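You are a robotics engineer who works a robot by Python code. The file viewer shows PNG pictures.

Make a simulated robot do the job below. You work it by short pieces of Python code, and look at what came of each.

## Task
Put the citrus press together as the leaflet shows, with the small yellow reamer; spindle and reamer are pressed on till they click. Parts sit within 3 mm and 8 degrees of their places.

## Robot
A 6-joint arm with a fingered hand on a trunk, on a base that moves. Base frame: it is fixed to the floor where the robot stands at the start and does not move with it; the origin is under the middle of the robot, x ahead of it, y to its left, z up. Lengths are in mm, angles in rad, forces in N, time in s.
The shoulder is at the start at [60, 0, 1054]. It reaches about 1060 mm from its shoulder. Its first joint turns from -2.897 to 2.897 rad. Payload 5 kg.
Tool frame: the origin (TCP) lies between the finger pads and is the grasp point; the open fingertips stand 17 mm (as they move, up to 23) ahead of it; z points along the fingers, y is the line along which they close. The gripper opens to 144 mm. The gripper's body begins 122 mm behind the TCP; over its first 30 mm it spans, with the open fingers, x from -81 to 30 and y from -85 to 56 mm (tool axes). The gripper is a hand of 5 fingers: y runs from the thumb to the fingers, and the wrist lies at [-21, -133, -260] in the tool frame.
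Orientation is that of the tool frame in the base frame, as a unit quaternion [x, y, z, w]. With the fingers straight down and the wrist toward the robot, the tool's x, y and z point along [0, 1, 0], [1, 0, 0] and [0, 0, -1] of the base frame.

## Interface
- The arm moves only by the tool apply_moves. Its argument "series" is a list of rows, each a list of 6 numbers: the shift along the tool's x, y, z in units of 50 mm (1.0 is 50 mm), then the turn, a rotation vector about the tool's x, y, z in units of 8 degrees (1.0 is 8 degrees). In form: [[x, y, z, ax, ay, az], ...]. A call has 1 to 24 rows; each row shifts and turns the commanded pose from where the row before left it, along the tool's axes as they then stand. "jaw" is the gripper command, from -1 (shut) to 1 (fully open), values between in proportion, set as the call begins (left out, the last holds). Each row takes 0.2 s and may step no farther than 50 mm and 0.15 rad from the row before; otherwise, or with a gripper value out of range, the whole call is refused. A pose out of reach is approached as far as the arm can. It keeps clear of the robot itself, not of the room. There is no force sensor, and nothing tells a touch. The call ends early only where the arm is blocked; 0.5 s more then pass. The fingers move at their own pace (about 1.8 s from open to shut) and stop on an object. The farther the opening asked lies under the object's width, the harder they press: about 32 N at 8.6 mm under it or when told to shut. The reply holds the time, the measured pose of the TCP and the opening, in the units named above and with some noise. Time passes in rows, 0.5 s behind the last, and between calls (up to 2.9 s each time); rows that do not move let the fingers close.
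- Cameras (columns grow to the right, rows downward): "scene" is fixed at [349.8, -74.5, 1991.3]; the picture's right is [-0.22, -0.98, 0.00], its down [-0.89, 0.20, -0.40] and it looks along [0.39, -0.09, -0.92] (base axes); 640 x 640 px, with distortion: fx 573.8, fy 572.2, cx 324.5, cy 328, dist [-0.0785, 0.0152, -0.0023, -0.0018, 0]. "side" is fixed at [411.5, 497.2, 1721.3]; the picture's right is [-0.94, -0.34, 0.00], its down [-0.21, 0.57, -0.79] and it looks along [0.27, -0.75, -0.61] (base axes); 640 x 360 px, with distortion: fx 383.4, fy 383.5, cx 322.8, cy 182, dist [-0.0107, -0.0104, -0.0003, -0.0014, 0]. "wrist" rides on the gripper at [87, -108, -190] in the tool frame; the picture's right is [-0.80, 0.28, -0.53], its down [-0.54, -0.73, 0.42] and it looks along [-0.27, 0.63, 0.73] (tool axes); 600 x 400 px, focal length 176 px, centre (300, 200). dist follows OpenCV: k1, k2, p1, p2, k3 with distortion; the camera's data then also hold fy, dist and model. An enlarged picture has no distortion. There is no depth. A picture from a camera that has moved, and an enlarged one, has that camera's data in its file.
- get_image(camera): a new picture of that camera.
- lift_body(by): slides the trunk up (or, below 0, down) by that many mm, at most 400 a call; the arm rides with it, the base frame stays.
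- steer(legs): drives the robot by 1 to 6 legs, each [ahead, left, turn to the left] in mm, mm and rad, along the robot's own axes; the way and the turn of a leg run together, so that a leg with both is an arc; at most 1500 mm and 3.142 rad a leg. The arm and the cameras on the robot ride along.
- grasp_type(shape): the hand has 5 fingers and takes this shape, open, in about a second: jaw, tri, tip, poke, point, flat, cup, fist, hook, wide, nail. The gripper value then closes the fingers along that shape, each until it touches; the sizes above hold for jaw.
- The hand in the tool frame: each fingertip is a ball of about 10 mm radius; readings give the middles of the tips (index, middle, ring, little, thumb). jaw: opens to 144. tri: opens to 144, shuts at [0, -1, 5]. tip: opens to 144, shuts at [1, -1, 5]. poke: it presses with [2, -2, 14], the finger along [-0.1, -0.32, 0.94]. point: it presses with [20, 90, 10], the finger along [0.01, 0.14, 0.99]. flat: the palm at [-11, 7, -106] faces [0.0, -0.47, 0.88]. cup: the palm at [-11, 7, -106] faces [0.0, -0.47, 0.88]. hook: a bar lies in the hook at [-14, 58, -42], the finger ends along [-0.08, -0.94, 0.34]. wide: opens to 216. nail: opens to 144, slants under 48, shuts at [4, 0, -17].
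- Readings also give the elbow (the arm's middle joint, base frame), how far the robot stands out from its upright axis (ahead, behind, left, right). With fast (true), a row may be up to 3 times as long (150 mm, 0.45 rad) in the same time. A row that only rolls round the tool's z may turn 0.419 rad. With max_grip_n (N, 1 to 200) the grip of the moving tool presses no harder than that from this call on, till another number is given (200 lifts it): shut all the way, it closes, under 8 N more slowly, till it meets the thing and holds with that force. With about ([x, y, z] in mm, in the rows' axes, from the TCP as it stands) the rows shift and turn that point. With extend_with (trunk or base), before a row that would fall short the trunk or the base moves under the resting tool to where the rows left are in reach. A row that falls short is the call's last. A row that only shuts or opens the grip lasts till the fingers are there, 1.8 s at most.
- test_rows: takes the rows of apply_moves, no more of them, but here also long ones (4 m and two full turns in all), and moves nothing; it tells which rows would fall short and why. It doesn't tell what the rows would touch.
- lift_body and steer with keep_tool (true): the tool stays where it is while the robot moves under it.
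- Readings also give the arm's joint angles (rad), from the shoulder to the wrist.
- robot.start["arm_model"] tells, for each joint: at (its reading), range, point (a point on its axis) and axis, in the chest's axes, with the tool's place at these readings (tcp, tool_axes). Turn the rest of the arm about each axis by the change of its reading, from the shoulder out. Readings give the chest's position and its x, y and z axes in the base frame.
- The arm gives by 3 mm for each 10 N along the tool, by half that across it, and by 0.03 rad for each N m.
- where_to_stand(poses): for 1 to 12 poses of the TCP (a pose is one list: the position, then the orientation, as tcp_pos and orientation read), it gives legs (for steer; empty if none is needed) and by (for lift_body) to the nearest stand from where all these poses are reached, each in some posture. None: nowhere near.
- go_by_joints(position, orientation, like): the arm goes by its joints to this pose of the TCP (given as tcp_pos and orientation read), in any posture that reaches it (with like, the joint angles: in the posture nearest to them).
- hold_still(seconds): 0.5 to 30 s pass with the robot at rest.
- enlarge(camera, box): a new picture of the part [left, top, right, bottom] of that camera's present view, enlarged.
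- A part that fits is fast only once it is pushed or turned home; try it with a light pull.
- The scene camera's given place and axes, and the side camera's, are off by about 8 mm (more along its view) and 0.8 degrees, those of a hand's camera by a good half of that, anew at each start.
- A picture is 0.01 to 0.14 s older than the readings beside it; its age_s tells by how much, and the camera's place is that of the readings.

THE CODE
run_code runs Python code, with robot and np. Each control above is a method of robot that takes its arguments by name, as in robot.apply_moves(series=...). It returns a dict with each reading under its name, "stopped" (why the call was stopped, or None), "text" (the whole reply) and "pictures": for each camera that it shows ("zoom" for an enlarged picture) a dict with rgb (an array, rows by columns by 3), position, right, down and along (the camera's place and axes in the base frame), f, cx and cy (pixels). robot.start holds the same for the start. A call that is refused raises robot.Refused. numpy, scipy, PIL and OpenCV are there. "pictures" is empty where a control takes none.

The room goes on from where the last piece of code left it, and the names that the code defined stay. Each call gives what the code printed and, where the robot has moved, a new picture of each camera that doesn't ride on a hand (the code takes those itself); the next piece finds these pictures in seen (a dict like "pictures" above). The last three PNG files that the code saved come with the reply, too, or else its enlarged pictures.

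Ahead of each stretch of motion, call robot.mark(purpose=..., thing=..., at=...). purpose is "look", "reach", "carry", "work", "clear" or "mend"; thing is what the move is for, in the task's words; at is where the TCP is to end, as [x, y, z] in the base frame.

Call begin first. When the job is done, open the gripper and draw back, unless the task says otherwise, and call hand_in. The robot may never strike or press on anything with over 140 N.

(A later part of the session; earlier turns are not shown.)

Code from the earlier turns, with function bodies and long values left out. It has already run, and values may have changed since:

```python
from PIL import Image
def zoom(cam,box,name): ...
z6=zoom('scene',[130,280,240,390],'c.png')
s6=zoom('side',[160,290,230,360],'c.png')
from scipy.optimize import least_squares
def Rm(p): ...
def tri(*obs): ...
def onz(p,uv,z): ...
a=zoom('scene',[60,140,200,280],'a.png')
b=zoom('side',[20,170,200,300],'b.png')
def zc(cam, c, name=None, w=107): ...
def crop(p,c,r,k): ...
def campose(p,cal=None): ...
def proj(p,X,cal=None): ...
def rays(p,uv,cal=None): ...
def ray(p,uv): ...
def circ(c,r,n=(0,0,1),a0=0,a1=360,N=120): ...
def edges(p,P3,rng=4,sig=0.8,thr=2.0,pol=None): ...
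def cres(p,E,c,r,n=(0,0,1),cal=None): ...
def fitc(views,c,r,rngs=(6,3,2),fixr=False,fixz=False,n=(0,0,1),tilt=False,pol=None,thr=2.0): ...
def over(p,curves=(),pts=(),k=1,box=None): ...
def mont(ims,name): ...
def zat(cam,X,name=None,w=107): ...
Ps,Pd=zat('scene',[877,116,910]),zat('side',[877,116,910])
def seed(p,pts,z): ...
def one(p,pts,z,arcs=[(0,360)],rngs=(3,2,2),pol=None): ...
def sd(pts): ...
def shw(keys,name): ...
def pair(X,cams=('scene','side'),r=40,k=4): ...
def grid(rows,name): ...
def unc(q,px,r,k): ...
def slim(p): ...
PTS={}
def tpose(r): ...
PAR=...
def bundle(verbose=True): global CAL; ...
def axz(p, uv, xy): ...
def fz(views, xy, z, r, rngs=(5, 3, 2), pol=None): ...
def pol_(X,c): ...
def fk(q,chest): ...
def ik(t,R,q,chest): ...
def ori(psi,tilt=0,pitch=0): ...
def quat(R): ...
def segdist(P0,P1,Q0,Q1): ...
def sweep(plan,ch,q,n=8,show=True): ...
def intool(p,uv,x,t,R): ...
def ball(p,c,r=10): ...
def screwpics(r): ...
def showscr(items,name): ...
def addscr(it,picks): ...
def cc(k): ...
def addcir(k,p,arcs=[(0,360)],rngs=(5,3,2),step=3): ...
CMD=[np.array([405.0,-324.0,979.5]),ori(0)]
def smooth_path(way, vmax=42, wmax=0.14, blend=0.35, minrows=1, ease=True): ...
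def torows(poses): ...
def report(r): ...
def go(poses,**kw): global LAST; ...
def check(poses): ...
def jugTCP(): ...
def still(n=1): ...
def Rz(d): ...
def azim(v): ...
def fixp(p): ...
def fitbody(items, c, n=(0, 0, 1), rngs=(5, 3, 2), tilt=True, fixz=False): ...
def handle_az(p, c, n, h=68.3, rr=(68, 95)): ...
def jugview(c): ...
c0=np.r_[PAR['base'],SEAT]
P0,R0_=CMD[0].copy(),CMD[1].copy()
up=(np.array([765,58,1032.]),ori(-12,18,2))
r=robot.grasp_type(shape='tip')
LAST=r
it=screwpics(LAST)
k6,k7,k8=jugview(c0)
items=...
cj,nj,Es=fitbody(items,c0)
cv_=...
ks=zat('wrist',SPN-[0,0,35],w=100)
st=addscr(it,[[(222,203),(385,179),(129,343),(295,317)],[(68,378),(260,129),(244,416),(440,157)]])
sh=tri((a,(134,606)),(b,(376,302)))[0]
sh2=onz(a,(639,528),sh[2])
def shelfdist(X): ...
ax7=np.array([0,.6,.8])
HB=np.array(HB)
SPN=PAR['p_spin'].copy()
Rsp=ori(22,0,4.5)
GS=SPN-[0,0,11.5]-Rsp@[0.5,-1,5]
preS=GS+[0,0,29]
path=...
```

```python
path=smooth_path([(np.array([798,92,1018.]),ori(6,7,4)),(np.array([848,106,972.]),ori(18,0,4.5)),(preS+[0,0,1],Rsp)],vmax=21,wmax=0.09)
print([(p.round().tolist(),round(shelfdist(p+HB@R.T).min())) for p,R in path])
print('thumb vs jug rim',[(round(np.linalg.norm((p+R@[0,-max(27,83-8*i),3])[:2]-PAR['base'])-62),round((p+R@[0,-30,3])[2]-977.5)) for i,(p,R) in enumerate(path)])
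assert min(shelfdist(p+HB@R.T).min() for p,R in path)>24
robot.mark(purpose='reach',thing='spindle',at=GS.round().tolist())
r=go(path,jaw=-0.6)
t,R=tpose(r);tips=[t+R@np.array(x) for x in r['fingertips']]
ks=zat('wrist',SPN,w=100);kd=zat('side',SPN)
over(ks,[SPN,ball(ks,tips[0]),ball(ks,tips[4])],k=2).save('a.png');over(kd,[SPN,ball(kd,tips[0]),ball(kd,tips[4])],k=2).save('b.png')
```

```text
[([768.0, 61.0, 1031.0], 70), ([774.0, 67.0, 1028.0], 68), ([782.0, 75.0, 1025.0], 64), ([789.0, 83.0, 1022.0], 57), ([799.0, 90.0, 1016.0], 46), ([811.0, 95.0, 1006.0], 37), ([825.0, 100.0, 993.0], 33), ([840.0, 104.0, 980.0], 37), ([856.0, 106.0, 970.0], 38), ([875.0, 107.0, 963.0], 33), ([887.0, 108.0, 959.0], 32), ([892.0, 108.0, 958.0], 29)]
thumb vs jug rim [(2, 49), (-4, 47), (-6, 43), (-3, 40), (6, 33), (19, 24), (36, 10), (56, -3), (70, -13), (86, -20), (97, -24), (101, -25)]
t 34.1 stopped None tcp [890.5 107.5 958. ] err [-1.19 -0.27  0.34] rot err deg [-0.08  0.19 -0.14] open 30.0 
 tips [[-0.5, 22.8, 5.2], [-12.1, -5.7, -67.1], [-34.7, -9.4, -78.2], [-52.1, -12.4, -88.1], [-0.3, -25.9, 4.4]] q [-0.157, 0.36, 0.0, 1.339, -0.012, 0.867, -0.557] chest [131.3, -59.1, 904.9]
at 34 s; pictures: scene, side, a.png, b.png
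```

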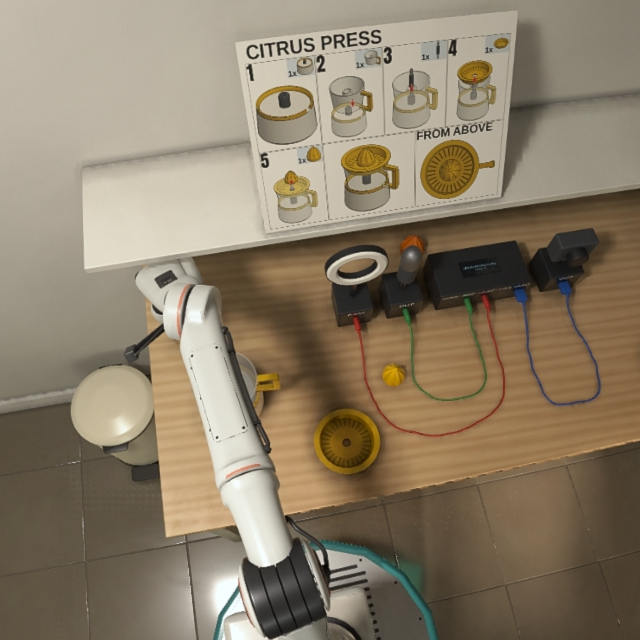

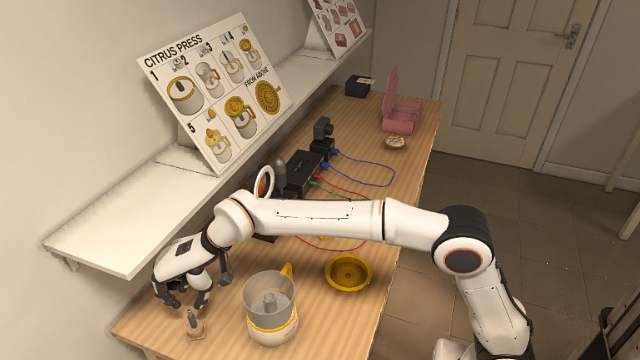

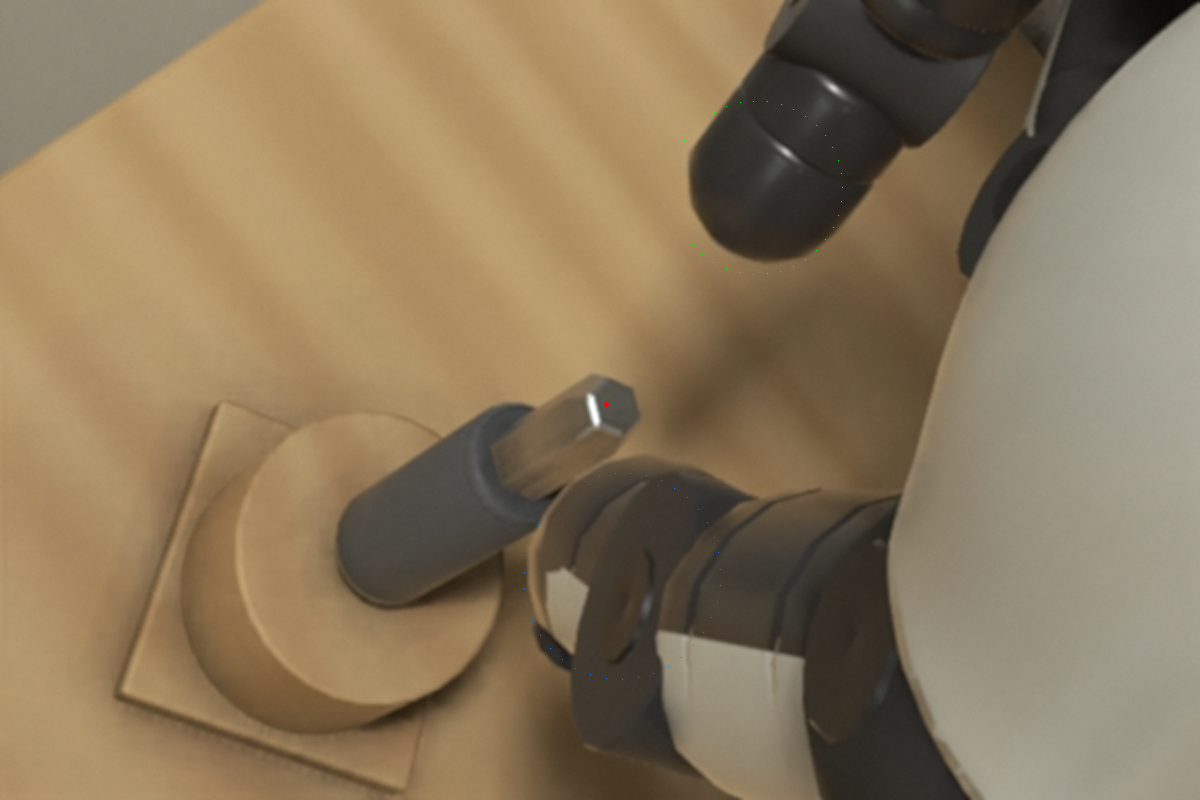

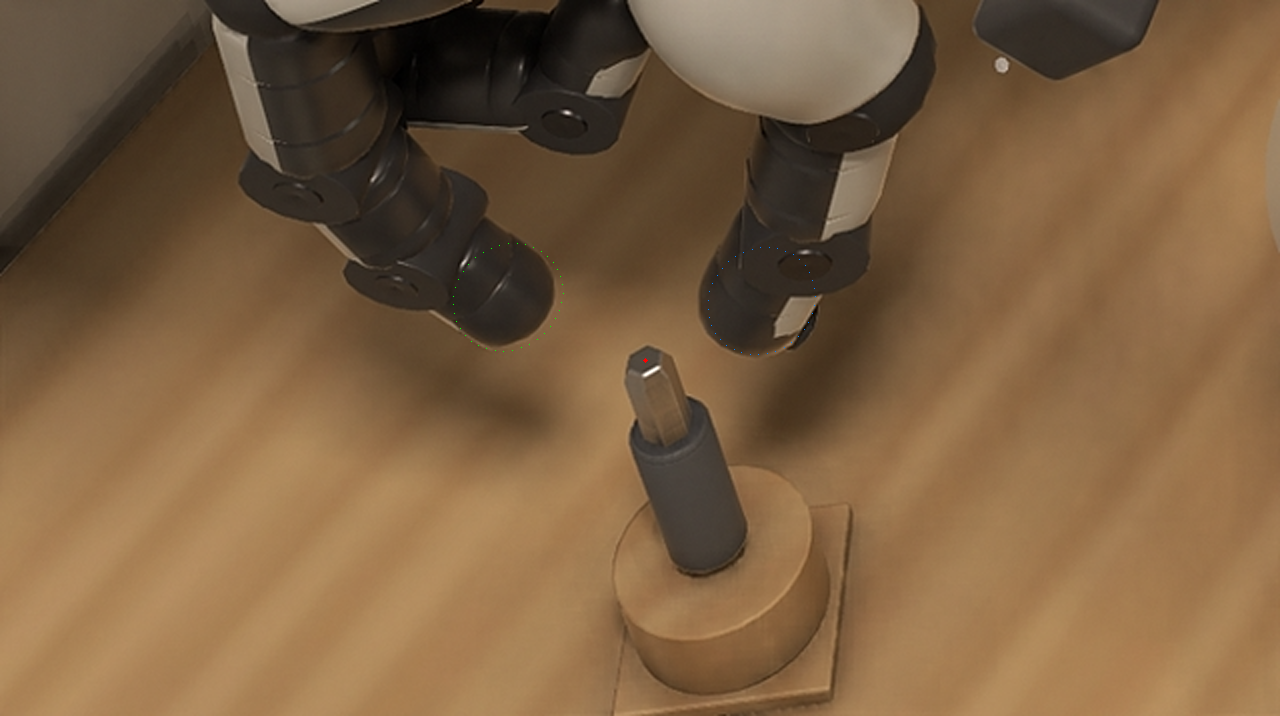

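```python
Rsp=ori(22,0,3)
GS=SPN-[0,0,12.5]-Rsp@[0.3,-1,5]+[0.7,0.1,0]
path=smooth_path([(GS,Rsp)],vmax=12)
r=go(path)
r=go(still(1),jaw=-1,max_grip_n=30)
t,R=tpose(r);tips=[t+R@np.array(x) for x in r['fingertips']]
ks=zat('wrist',SPN-[0,0,20],w=100);kd=zat('side',SPN-[0,0,20])
ax_=[SPN,SPN-[0,0,23],SPN-[0,0,66]]
over(ks,ax_,k=2).save('a.png');over(kd,ax_,k=2).save('b.png');print(tips[0],tips[4])
```

```text
t 35.3 stopped None tcp [892.1 108.9 925.9] err [-0.34  0.79 -0.74] rot err deg [-0.09  0.01  0.11] open 30.0 
 tips [[-0.5, 22.8, 5.2], [-12.1, -5.7, -67.1], [-34.7, -9.4, -78.2], [-52.1, -12.4, -88.1], [-0.3, -25.9, 4.4]] q [-0.159, 0.387, 0.0, 1.368, 0.007, 0.829, -0.562] chest [131.4, -59.1, 904.9]
t 37.0 stopped None tcp [891.9 108.8 925.7] err [-0.54  0.69 -0.94] rot err deg [-0.09  0.01  0.11] open 9.7 
 tips [[4.1, 11.0, 4.7], [-12.0, -4.6, -71.7], [-35.0, -10.1, -81.4], [-50.8, -11.5, -91.1], [-0.8, -13.0, 3.4]] q [-0.159, 0.386, 0.0, 1.372, 0.007, 0.826, -0.56] chest [131.4, -59.1, 904.8]
[900.76 116.82 921.57] [880.34 103.23 921.63]
at 37 s; pictures: scene, side, a.png, b.png
```

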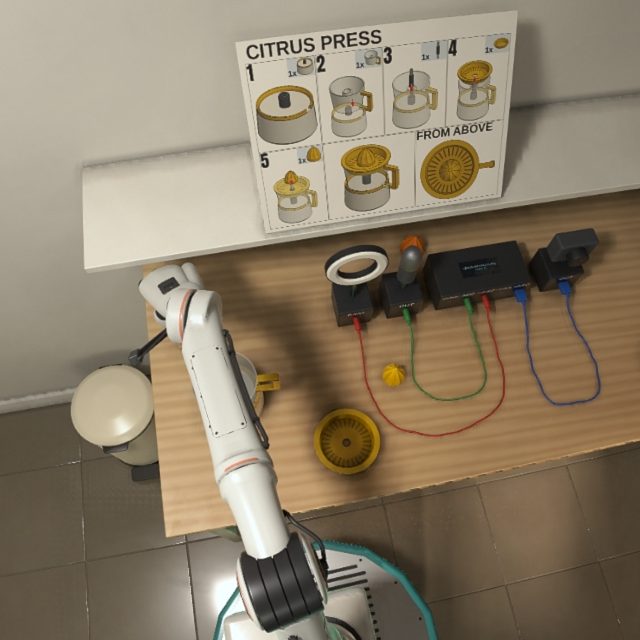

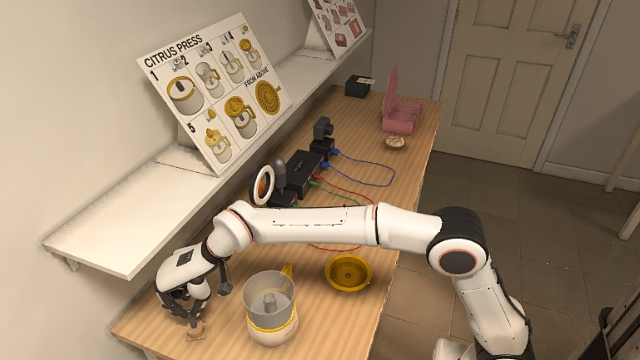

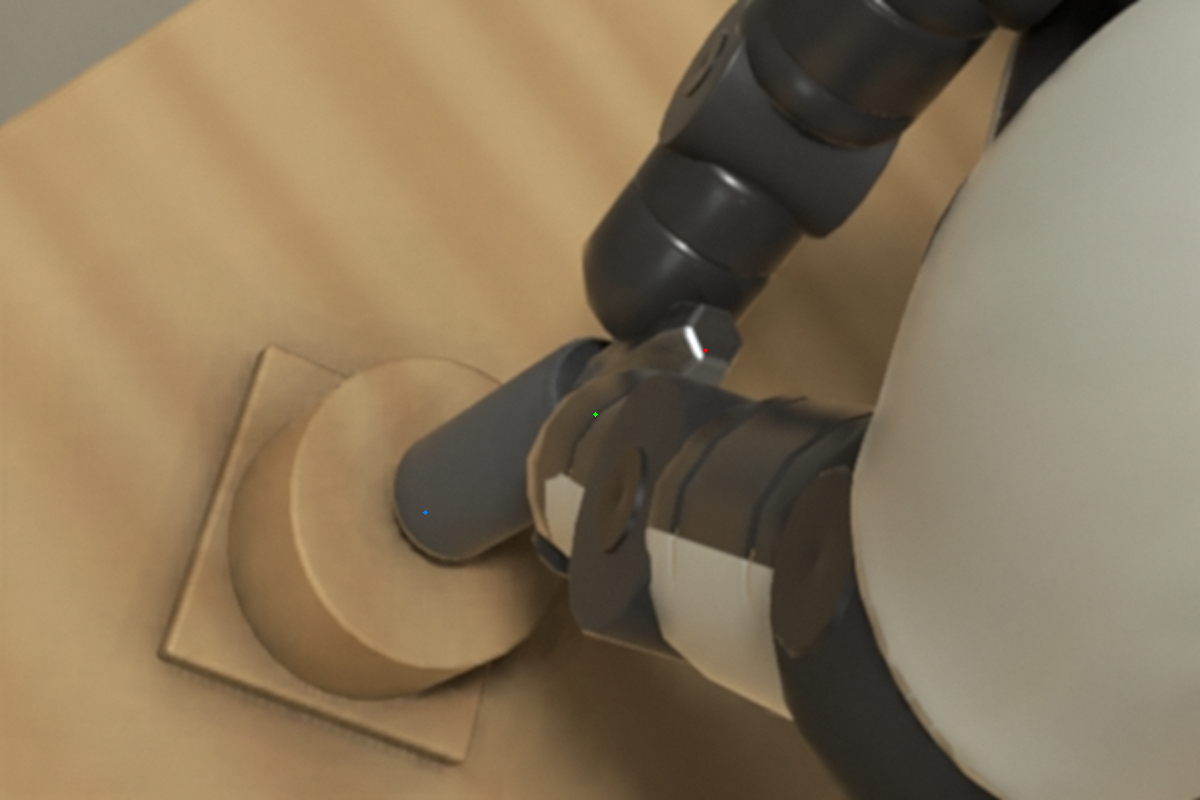

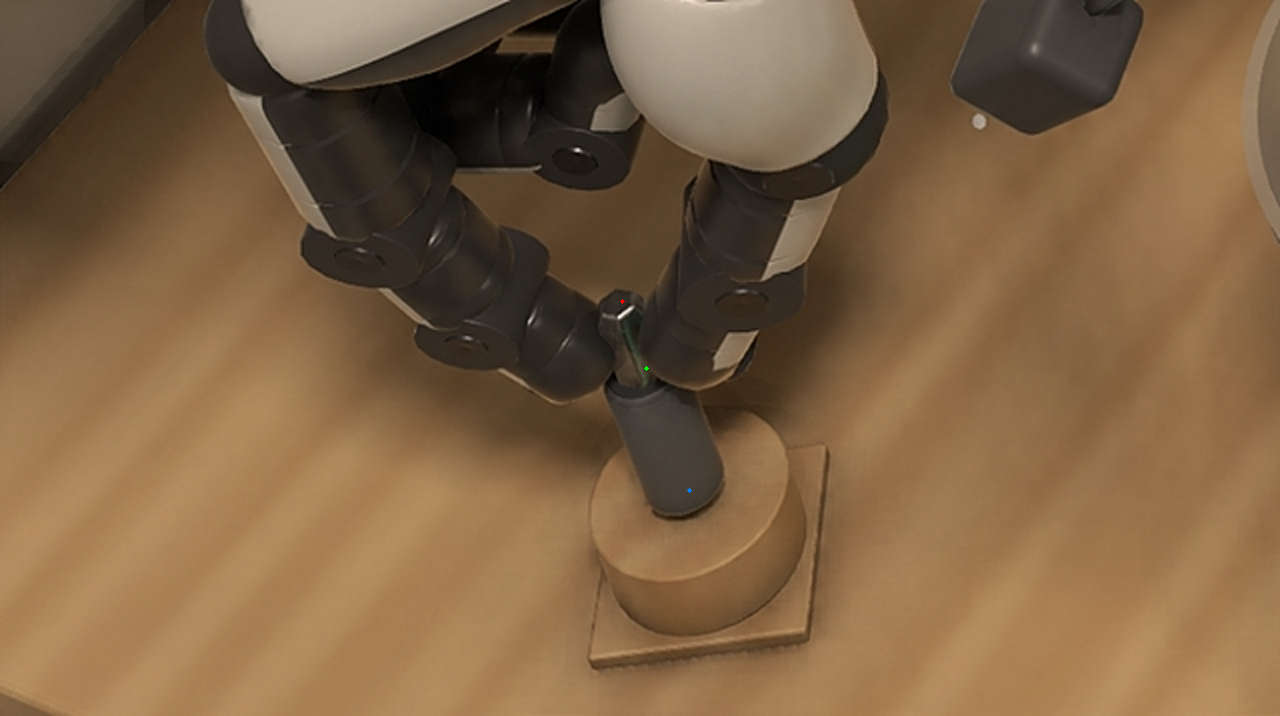

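```python
HUB=cc('hubhole')[0]
robot.mark(purpose='carry',thing='spindle',at=(HUB+[0,0,60]).round().tolist())
P0=CMD[0].copy()
r=go([(P0+[0,0,z],CMD[1]) for z in(3,8,14)])
t,R=tpose(r)
ks=zat('wrist',SPN-[0,0,20],w=100);kd=zat('side',SPN-[0,0,20])
ax_=[SPN+[0,0,14],SPN-[0,0,23-14],SPN-[0,0,66-14]]
over(ks,ax_,k=2).save('a.png');over(kd,ax_,k=2).save('b.png')
```

```text
t 38.1 stopped None tcp [891.6 108.1 941.3] err [-0.84 -0.01  0.66] rot err deg [-0.09  0.01  0.11] open 7.6 
 tips [[3.0, 10.8, 5.3], [-11.8, -4.6, -82.7], [-35.0, -6.9, -92.8], [-51.8, -7.5, -99.7], [-3.6, -11.5, 3.5]] q [-0.159, 0.382, 0.0, 1.339, -0.012, 0.866, -0.562] chest [131.4, -59.1, 904.9]
at 38 s; pictures: scene, side, a.png, b.png
```

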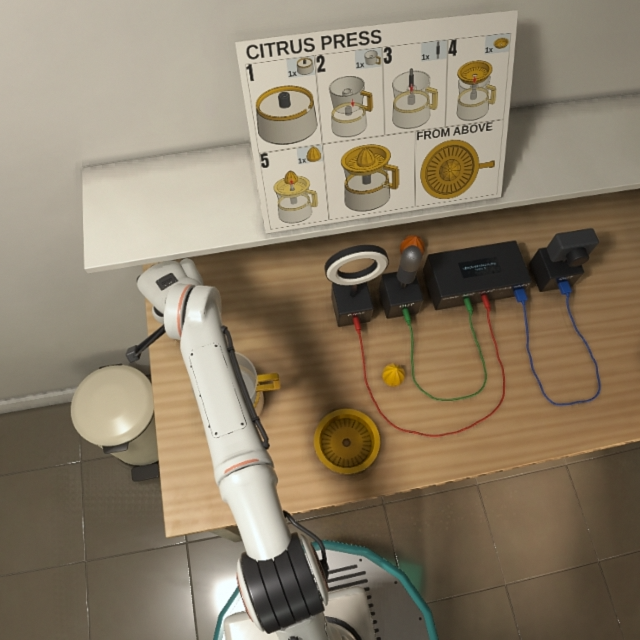

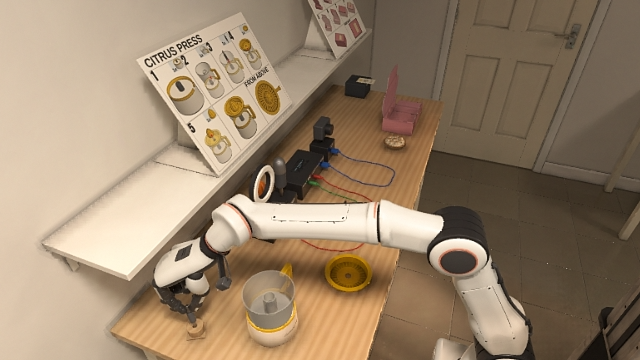

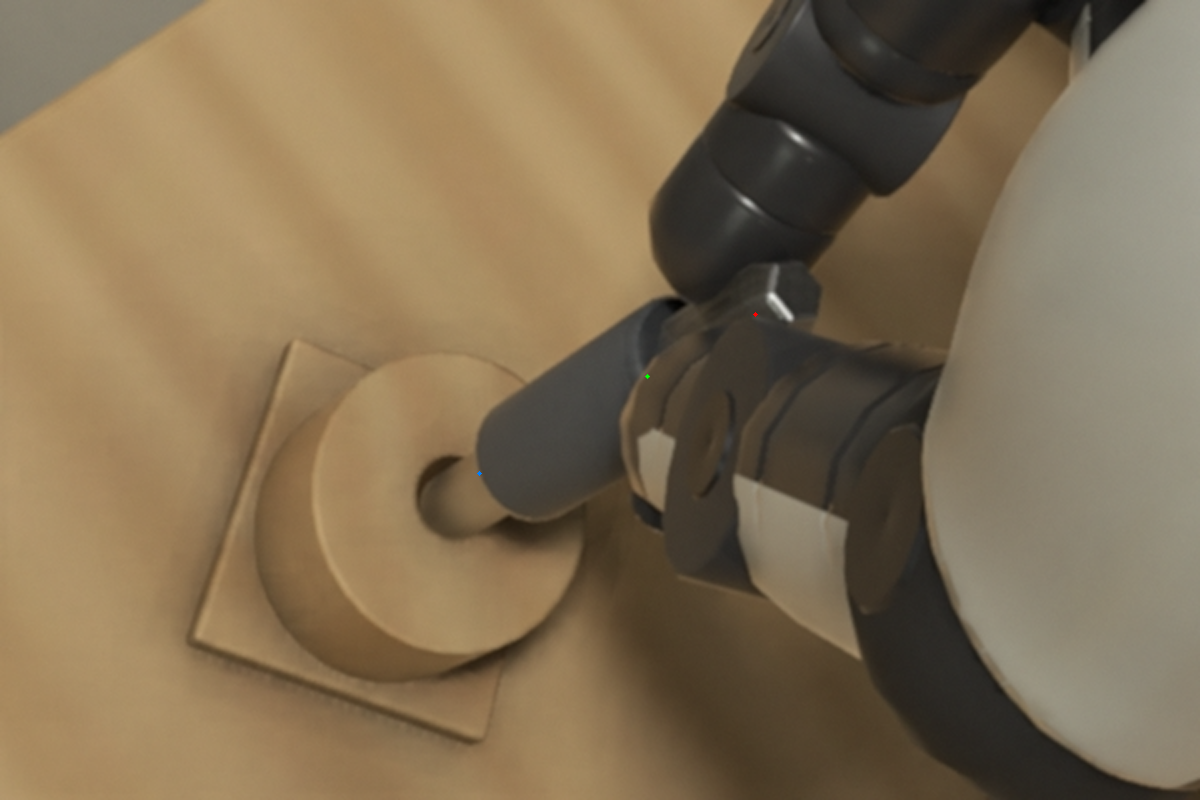

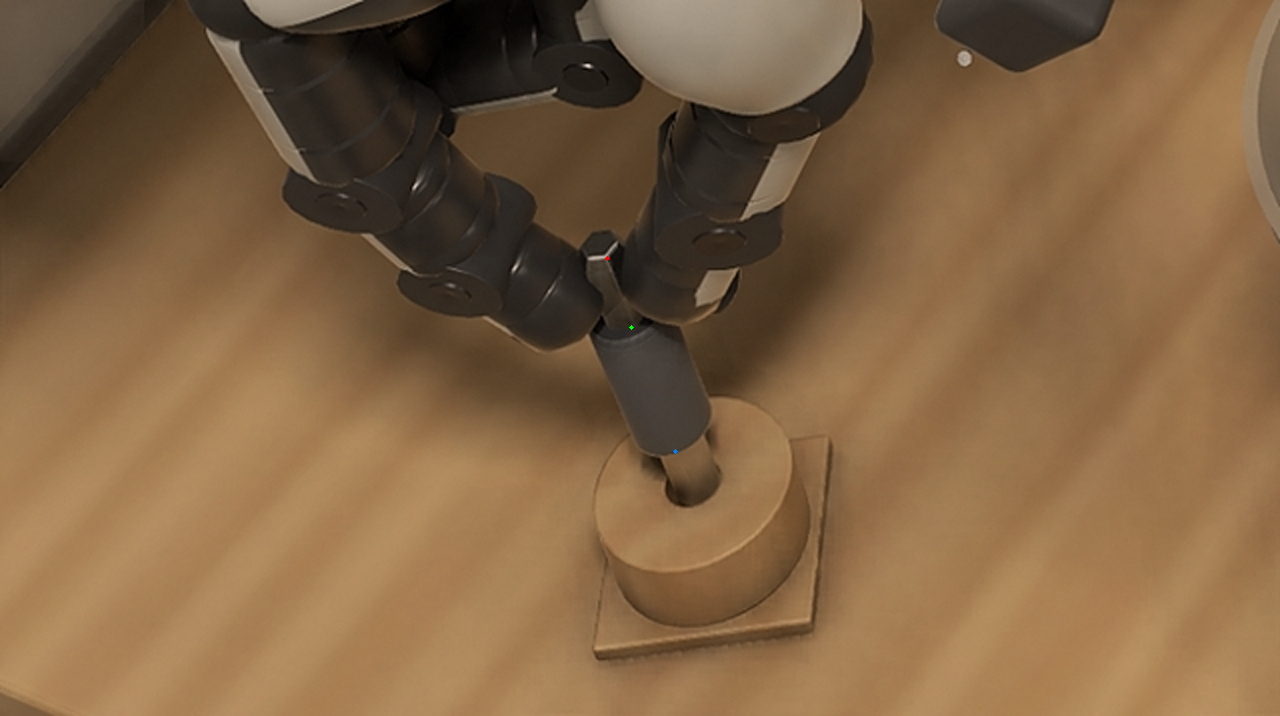

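```python
print(robot.test_rows(series=[[0,0,0,0,0,0]])['text'])
ks2=zat('wrist',SPN-[0,0,20],w=100);kd2=zat('side',SPN-[0,0,20])
def u2(px): return (np.array(px)+.5)/2-.5
print('stand corner now',tri((ks,u2((192,641))),(kd,u2((812,630)))),'was',tri((z6,(297,401)),(s6,(369,249))))
for views in([(kd,[(0,200)]),(ks,[(30,260)])],):
    f=fitc(views,[891,108,867],20,rngs=(8,4,2));print('stand top now',f['c'],f['r'],f['med'])
f=fitc([(Ps,[(90,300)]),(Pd,[(0,200)])],[891,108,867],20,rngs=(8,4,2));print('was',f['c'],f['r'])
mont([Image.fromarray(ks['rgb']),Image.fromarray(ks2['rgb'])],'a.png');mont([Image.fromarray(kd['rgb']),Image.fromarray(kd2['rgb'])],'b.png')
print(np.abs(ks['rgb'].astype(int)-ks2['rgb']).mean())
```

```text
every row is in reach
fingertips at the last pose, as now bent (base frame): [[901.0, 115.0, 936.0], [889.0, 94.0, 1023.0], [894.0, 71.0, 1032.0], [900.0, 55.0, 1040.0], [883.0, 100.0, 937.0]]
stand corner now (array([864.78, 113.75, 840.21]), [1.22, 1.22]) was (array([861.93, 116.58, 842.31]), [0.06, 0.06])
stand top now [889.85 107.42 869.96] 19.652822218296173 0.057927918911949636
was [891.15 108.01 867.31] 19.825236931336136
4.637465277777777
at 38 s; pictures: scene, side, a.png, b.png
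```

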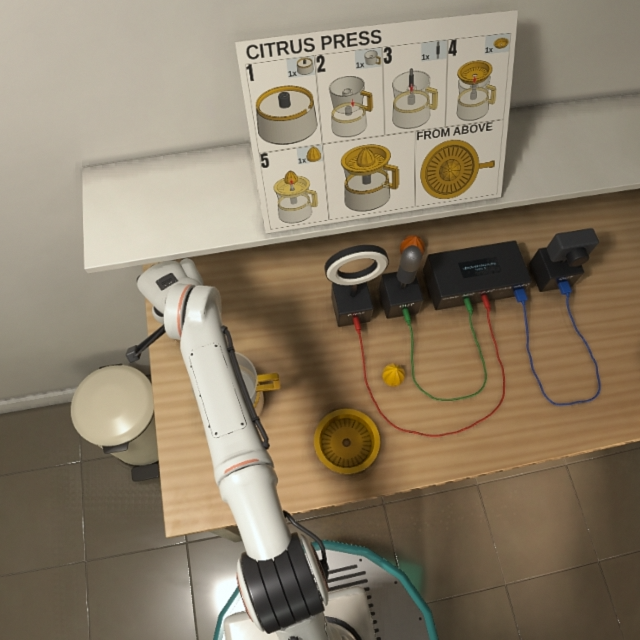

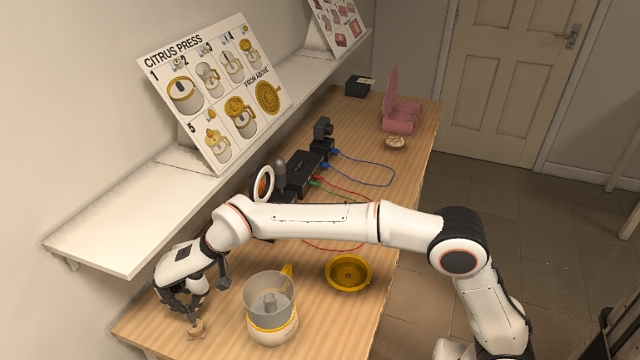

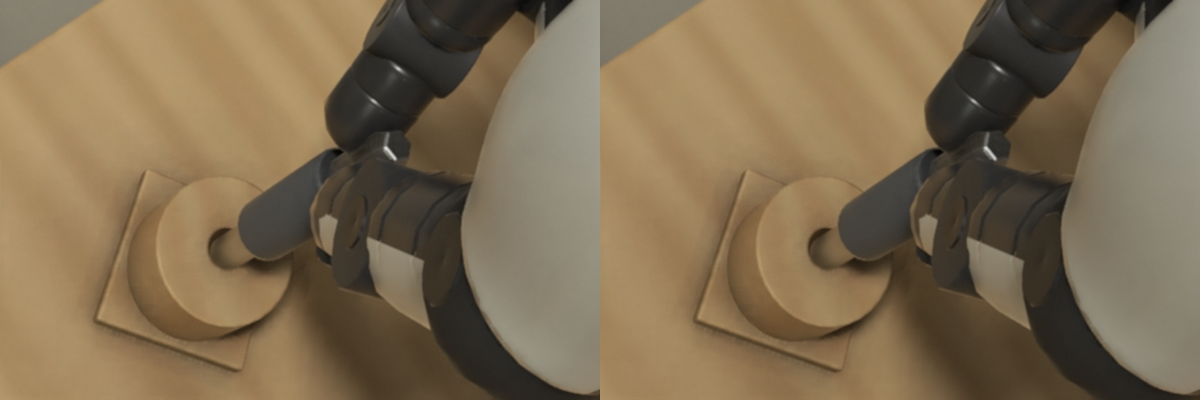

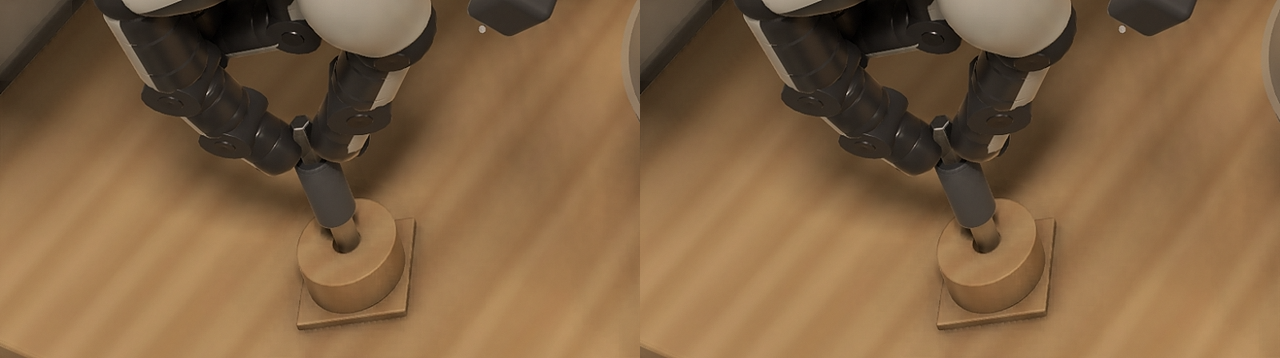

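```python
P0=CMD[0].copy()
r=go([(P0+[0,0,z],CMD[1]) for z in(3,8,13,17)],max_grip_n=16)
t,R=tpose(r)
ks=zat('wrist',SPN-[0,0,20],w=100);kd=zat('side',SPN-[0,0,20])
over(ks,[],k=2).save('a.png');over(kd,[],k=2).save('b.png')
```

```text
t 39.4 stopped None tcp [891.9 108.1 956.7] err [-0.54 -0.01 -0.94] rot err deg [-0.09  0.01  0.11] open 7.5 
 tips [[1.6, 11.9, 5.3], [-12.0, -2.6, -82.8], [-35.6, -6.0, -93.0], [-51.8, -7.5, -99.7], [4.7, -12.8, 4.0]] q [-0.161, 0.382, 0.0, 1.302, -0.035, 0.911, -0.56] chest [131.4, -59.1, 904.9]
at 39 s; pictures: scene, side, a.png, b.png
```

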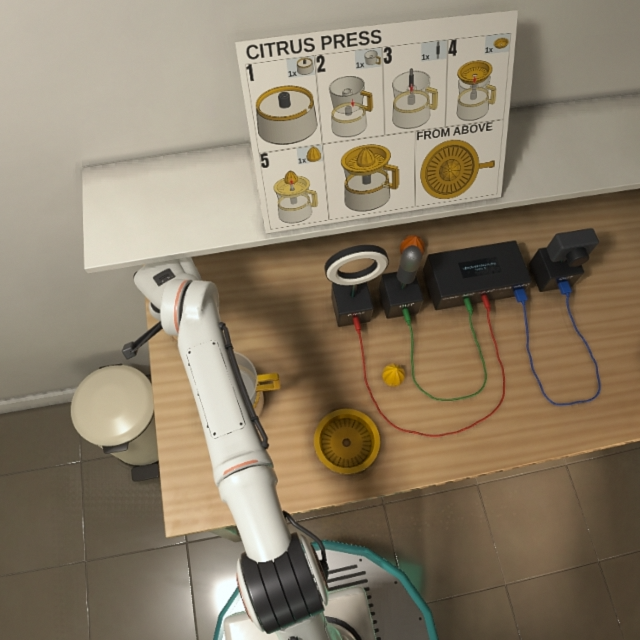

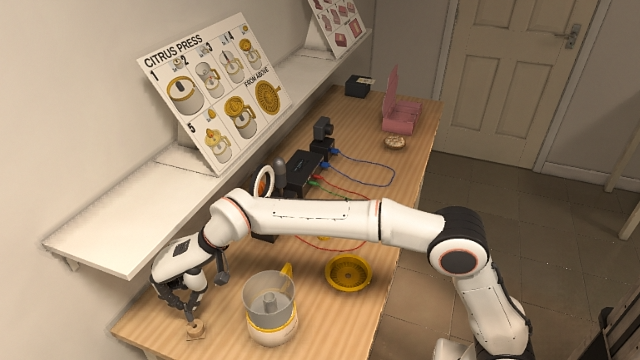

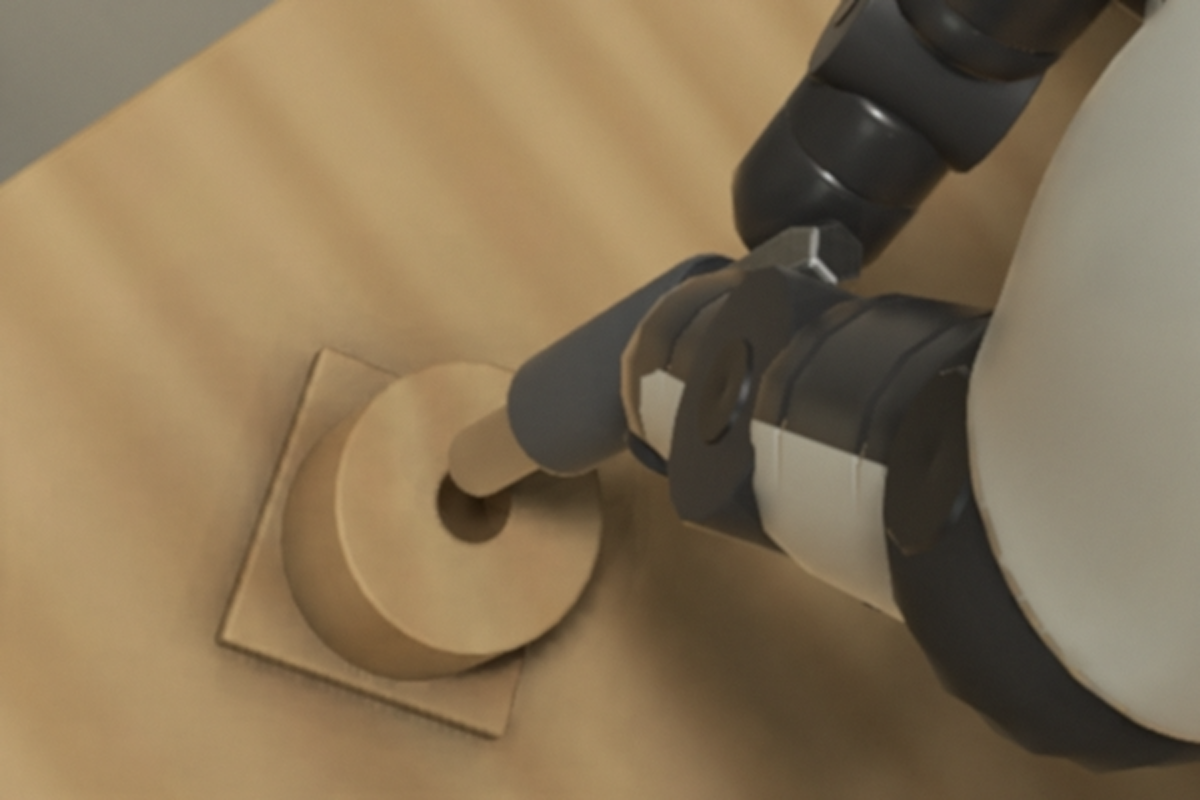

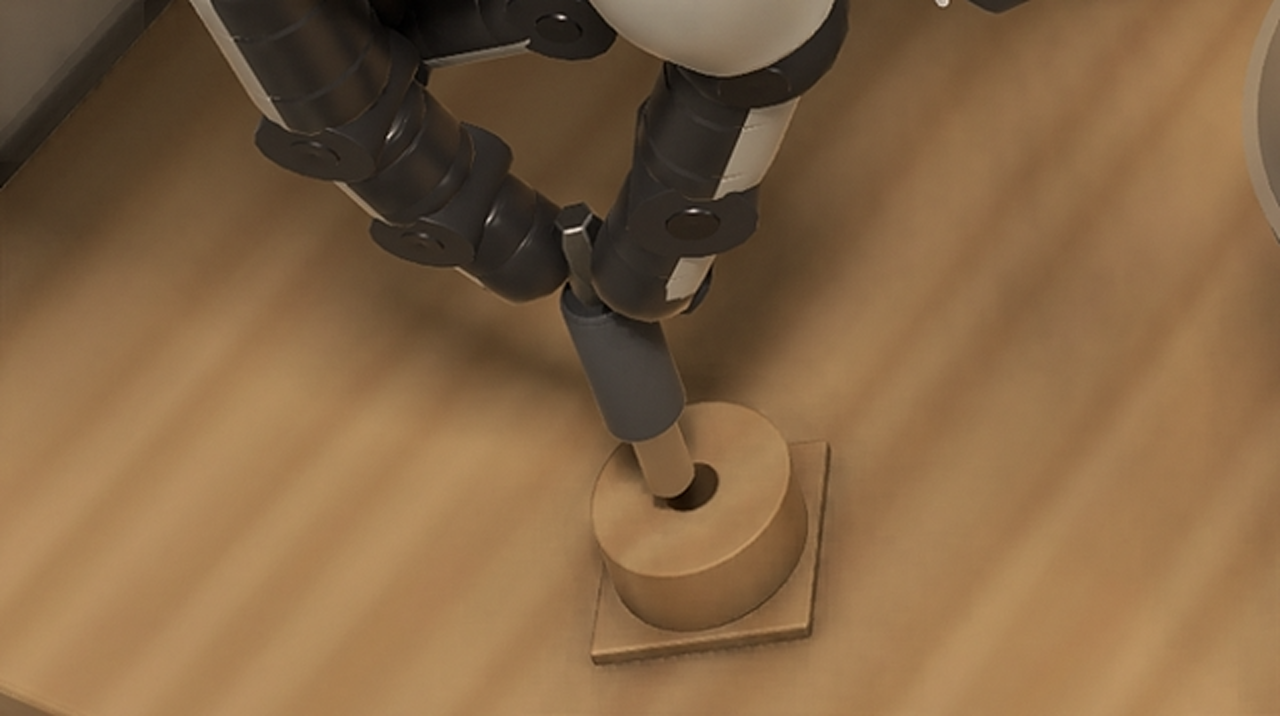

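```python
def cyl_lines(p,c,n,h0,h1,r_,N=20):
    o=campose(p)[1];out=[]
    hs=np.linspace(h0,h1,N);A=c+hs[:,None]*n
    v=A[N//2]-o;vp=v-n*(v@n);dist=np.linalg.norm(vp);vp/=dist;s=np.cross(n,vp)
    k=r_/dist
    for sg in(1,-1): out.append(A+r_*(sg*s*np.sqrt(1-k*k)-k*vp))
    return out
def linedist(p,E,c,n):
    o,d=rays(p,E);m=np.cross(d,n);m/=np.linalg.norm(m,axis=1)[:,None];return np.abs(m@(c-o))
def fitspin(segs,pts,c,n,rngs=(8,4,3),verbose=True):
    # c: lower tip; segs: (pic,h0,h1,r,sides); pts: (pic,uv,h)
    c=np.array(c,float);n=np.array(n,float)/np.linalg.norm(n)
    for rg in rngs:
        Es=[]
        for p,h0,h1,r_,sides in segs:
            L=cyl_lines(p,c,n,h0,h1,r_);Es.append(np.vstack([edges(p,L[i],rg,thr=2.) for i in sides]))
        def un(x): m=np.array([x[3],x[4],1]);return x[:3],m/np.linalg.norm(m)
        def f(x):
            c_,m=un(x);o=[linedist(s[0],E,c_,m)-s[3] for s,E in zip(segs,Es) if len(E)]
            for p,uv,h in pts:
                oo,d=ray(p,uv);v=c_+h*m-oo;o.append(1.5*(v-d*(v@d)))
            o.append([0.01*(x[2]-c[2])])
            return np.concatenate(o)
        s=least_squares(f,[*c,n[0]/n[2],n[1]/n[2]],loss='soft_l1',f_scale=0.2);c,n=un(s.x)
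    if verbose:print('tip',c,'tilt',np.degrees(n[:2]),[(len(E),round(float(np.median(linedist(s_[0],E,c,n))),2)) for s_,E in zip(segs,Es) if len(E)],'ptres',s.fun[len(s.fun)-1-3*len(pts):-1]/1.5)
    return c,n,Es
def spinover(p,c,n,k=2,pts=()):
    return over(p,[np.vstack(cyl_lines(p,c,n,0,22,4.5)),np.vstack(cyl_lines(p,c,n,23,66,7.5)),circ(c,3.5,n,N=30),circ(c+23*n,7.5,n,N=40),circ(c+66*n,7.5,n,N=40),c+SL*n],pts,k=k)
top,e=tri((ks,u2((838,252))),(kd,u2((575,216))));print('top',top,e)
tip,e=tri((ks,u2((481,462))),(kd,u2((670,476))));print('tip',tip,e,np.linalg.norm(top-tip))
SL=88.0;n=(top-tip)/np.linalg.norm(top-tip)
c_,n_,Es=fitspin([(kd,3,16,4.5,(0,1)),(kd,26,52,7.5,(0,1)),(ks,3,10,4.5,(0,1)),(ks,26,60,7.5,(0,)),(ks,24,30,7.5,(1,))],[(ks,u2((838,252)),SL),(kd,u2((575,216)),SL)],top-SL*n,n)
spinover(ks,c_,n_,pts=np.vstack(Es[2:])).save('a.png');spinover(kd,c_,n_,pts=np.vstack(Es[:2])).save('b.png')
ks2=zat('wrist',SPN-[0,0,20],w=100);mont([Image.fromarray(ks['rgb']),Image.fromarray(ks2['rgb'])],'c.png')
```

```text
top [893.62 109.69 964.11] [1.04, 1.04]
tip [894.08 109.25 873.73] [0.66, 0.66] 90.38431834403242
tip [891.88 110.28 877.21] tilt [0.87 0.12] [(37, 4.65), (38, 7.75), (40, 4.65), (20, 7.58), (9, 7.74)] ptres [-0.41  0.92 -0.49  1.01 -0.09  0.69]
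at 39 s; pictures: a.png, b.png, c.png
```

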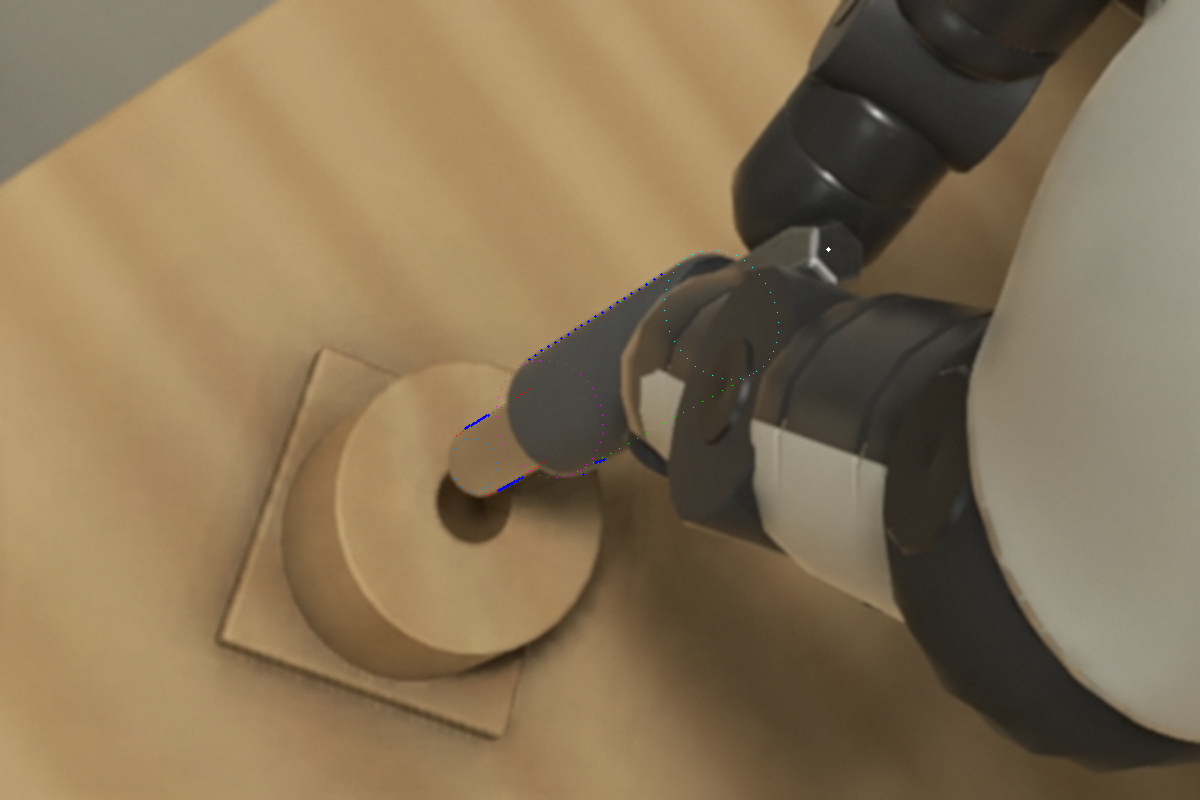

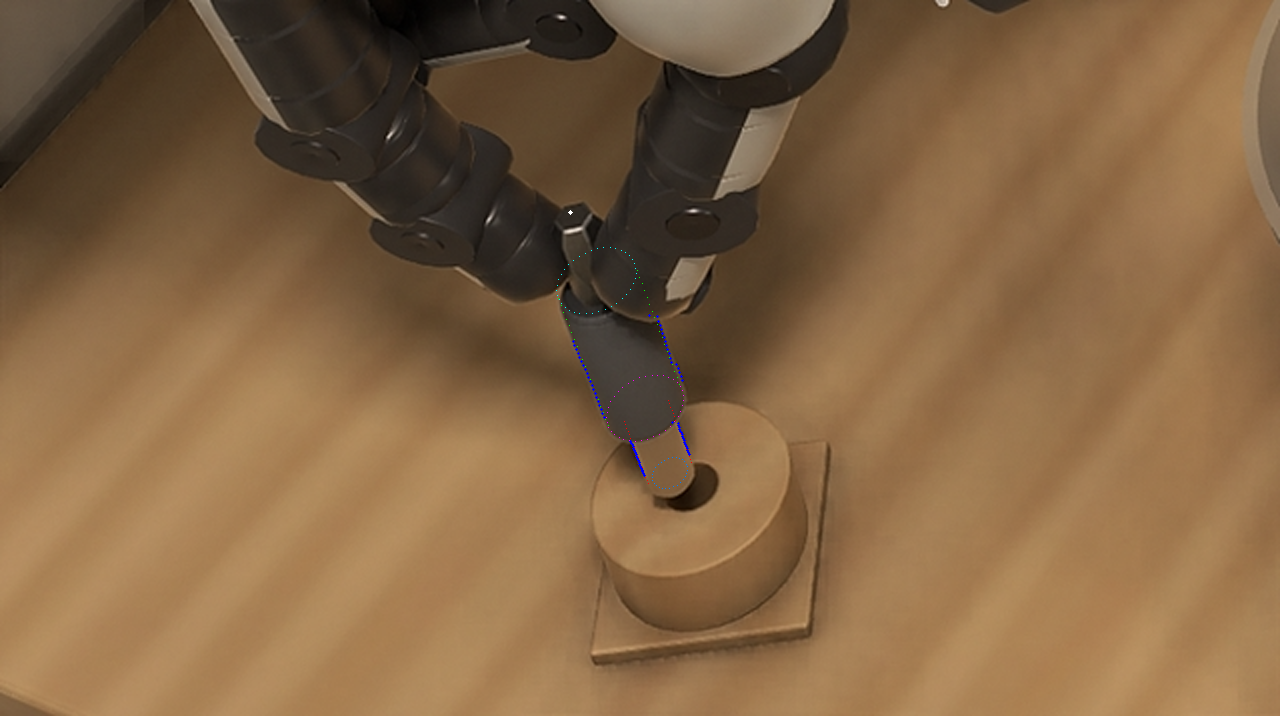

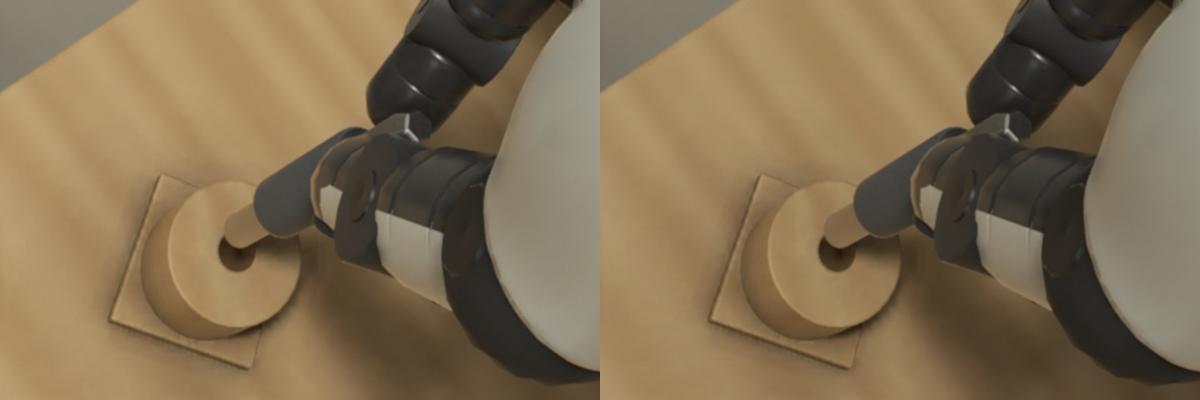

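```python
SL=90.0
t,R=tpose(LAST);offs=R.T@(np.array([892.3,110.0,874.3])-t);print(offs)
Ri=ori(60,0,3)
Pi=np.r_[HUB[:2],966]-Ri@offs
path=smooth_path([(np.array([835,118,966.]),ori(26,0,3)),(np.array([795,112,1030.]),ori(35,0,3)),(np.array([775,85,1078.]),ori(45,0,3)),(Pi+[6,6,28],ori(58,0,3)),(Pi,Ri)],vmax=24,wmax=0.09,blend=0.45);check(path)
for p,R in path:
    tp=p+R@offs;print(p.round(),'shelf',round(shelfdist(p+HB@R.T).min()),'tip radial',round(np.linalg.norm(tp[:2]-HUB[:2])),'tip z',round(tp[2]))
```

```text
[ 1.73 -3.17 82.34]
rows 15 qmin [-0.17  0.09  0.    1.34 -0.03  0.89 -1.72  0.  ] qmax [ 0.12  0.36  0.    1.48  0.18  1.61 -0.57  0.  ] maxstep 0.13 shelf hand/wrist [ 27.17 139.72]
every row is in reach
fingertips at the last pose, as now bent (base frame): [[728.0, 31.0, 1044.0], [731.0, 7.0, 1132.0], [750.0, -8.0, 1141.0], [762.0, -18.0, 1148.0], [713.0, 11.0, 1044.0]]
[884. 110. 959.] shelf 30 tip radial 185 tip z 877
[866. 113. 962.] shelf 35 tip radial 171 tip z 879
[845. 116. 967.] shelf 42 tip radial 156 tip z 885
[829. 116. 979.] shelf 39 tip radial 143 tip z 897
[816. 115. 997.] shelf 31 tip radial 133 tip z 915
[ 804.  113. 1016.] shelf 23 tip radial 123 tip z 934
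[ 794.  107. 1035.] shelf 27 tip radial 113 tip z 953
[ 785.   99. 1054.] shelf 35 tip radial 100 tip z 971
[ 776.   87. 1069.] shelf 47 tip radial 85 tip z 986
[ 765.   72. 1076.] shelf 60 tip radial 66 tip z 994
[ 751.   54. 1077.] shelf 72 tip radial 44 tip z 995
[ 737.   36. 1077.] shelf 84 tip radial 21 tip z 994
[ 728.   24. 1067.] shelf 91 tip radial 6 tip z 984
[ 725.   21. 1054.] shelf 92 tip radial 2 tip z 971
[ 724.   20. 1048.] shelf 93 tip radial 0 tip z 966
at 39 s; pictures: scene, side
```

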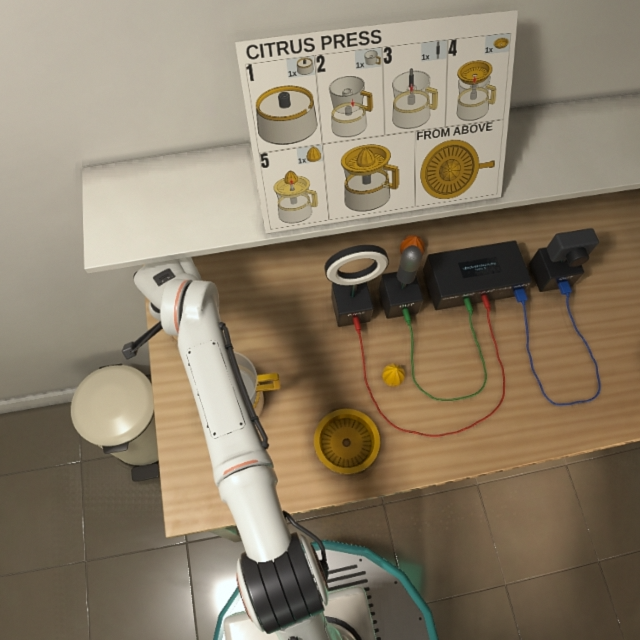

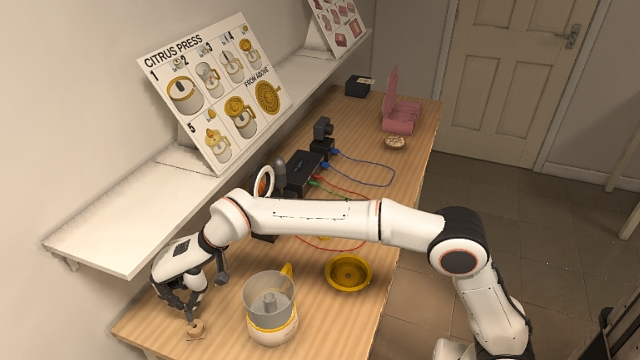

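```python
path=smooth_path([(np.array([828,120,966.]),ori(24,0,3)),(np.array([785,118,1030.]),ori(32,0,3)),(np.array([768,90,1080.]),ori(43,0,3)),(Pi+[5,6,28],ori(58,0,3)),(Pi,Ri)],vmax=24,wmax=0.09,blend=0.45)
print(min(shelfdist(p+HB@R.T).min() for p,R in path),[(round(np.linalg.norm((p+R@offs)[:2]-HUB[:2])),round((p+R@offs)[2])) for p,R in path])
robot.mark(purpose='carry',thing='spindle',at=(Pi-[0,0,62]).round().tolist())
r=go(path)
t,R=tpose(r);c_=t+R@offs;n_=np.array([0,0,1.])
def spinover(p,c,n,k=2,pts=(),extra=[]):
    return over(p,[np.vstack(cyl_lines(p,c,n,0,24,4.6)),np.vstack(cyl_lines(p,c,n,24,67,7.6)),circ(c,3.5,n,N=30),circ(c+24*n,7.6,n,N=40),circ(c+67*n,7.6,n,N=40),c+SL*n]+extra,pts,k=k)
ka=zat('scene',c_+[0,0,30]);kd=zat('side',c_+[0,0,30]);ks=zat('wrist',c_+[0,0,30],w=100)
spinover(ka,c_,n_,extra=[circ(HUB,6.67,N=30)]).crop((320,320,960,960)).save('a.png');spinover(kd,c_,n_).save('b.png');spinover(ks,c_,n_).save('c.png')
```

```text
30.106462367015347 [(184, 876), (170, 879), (155, 884), (142, 894), (132, 911), (123, 930), (113, 950), (102, 970), (87, 986), (69, 995), (46, 996), (22, 995), (6, 985), (2, 972), (0, 966)]
t 42.9 stopped None tcp [ 722.5   20.1 1049.5] err [-1.11 -0.07  1.1 ] rot err deg [-0.17  0.38 -0.01] open 8.2 
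 tips [[1.6, 11.9, 5.3], [-12.0, -2.6, -82.8], [-35.6, -6.0, -93.0], [-51.8, -7.5, -99.7], [0.6, -13.0, 3.6]] q [0.12, 0.096, 0.0, 1.447, 0.175, 1.6, -1.71] chest [131.0, -59.4, 904.9]
at 43 s; pictures: scene, side, a.png, b.png, c.png
```

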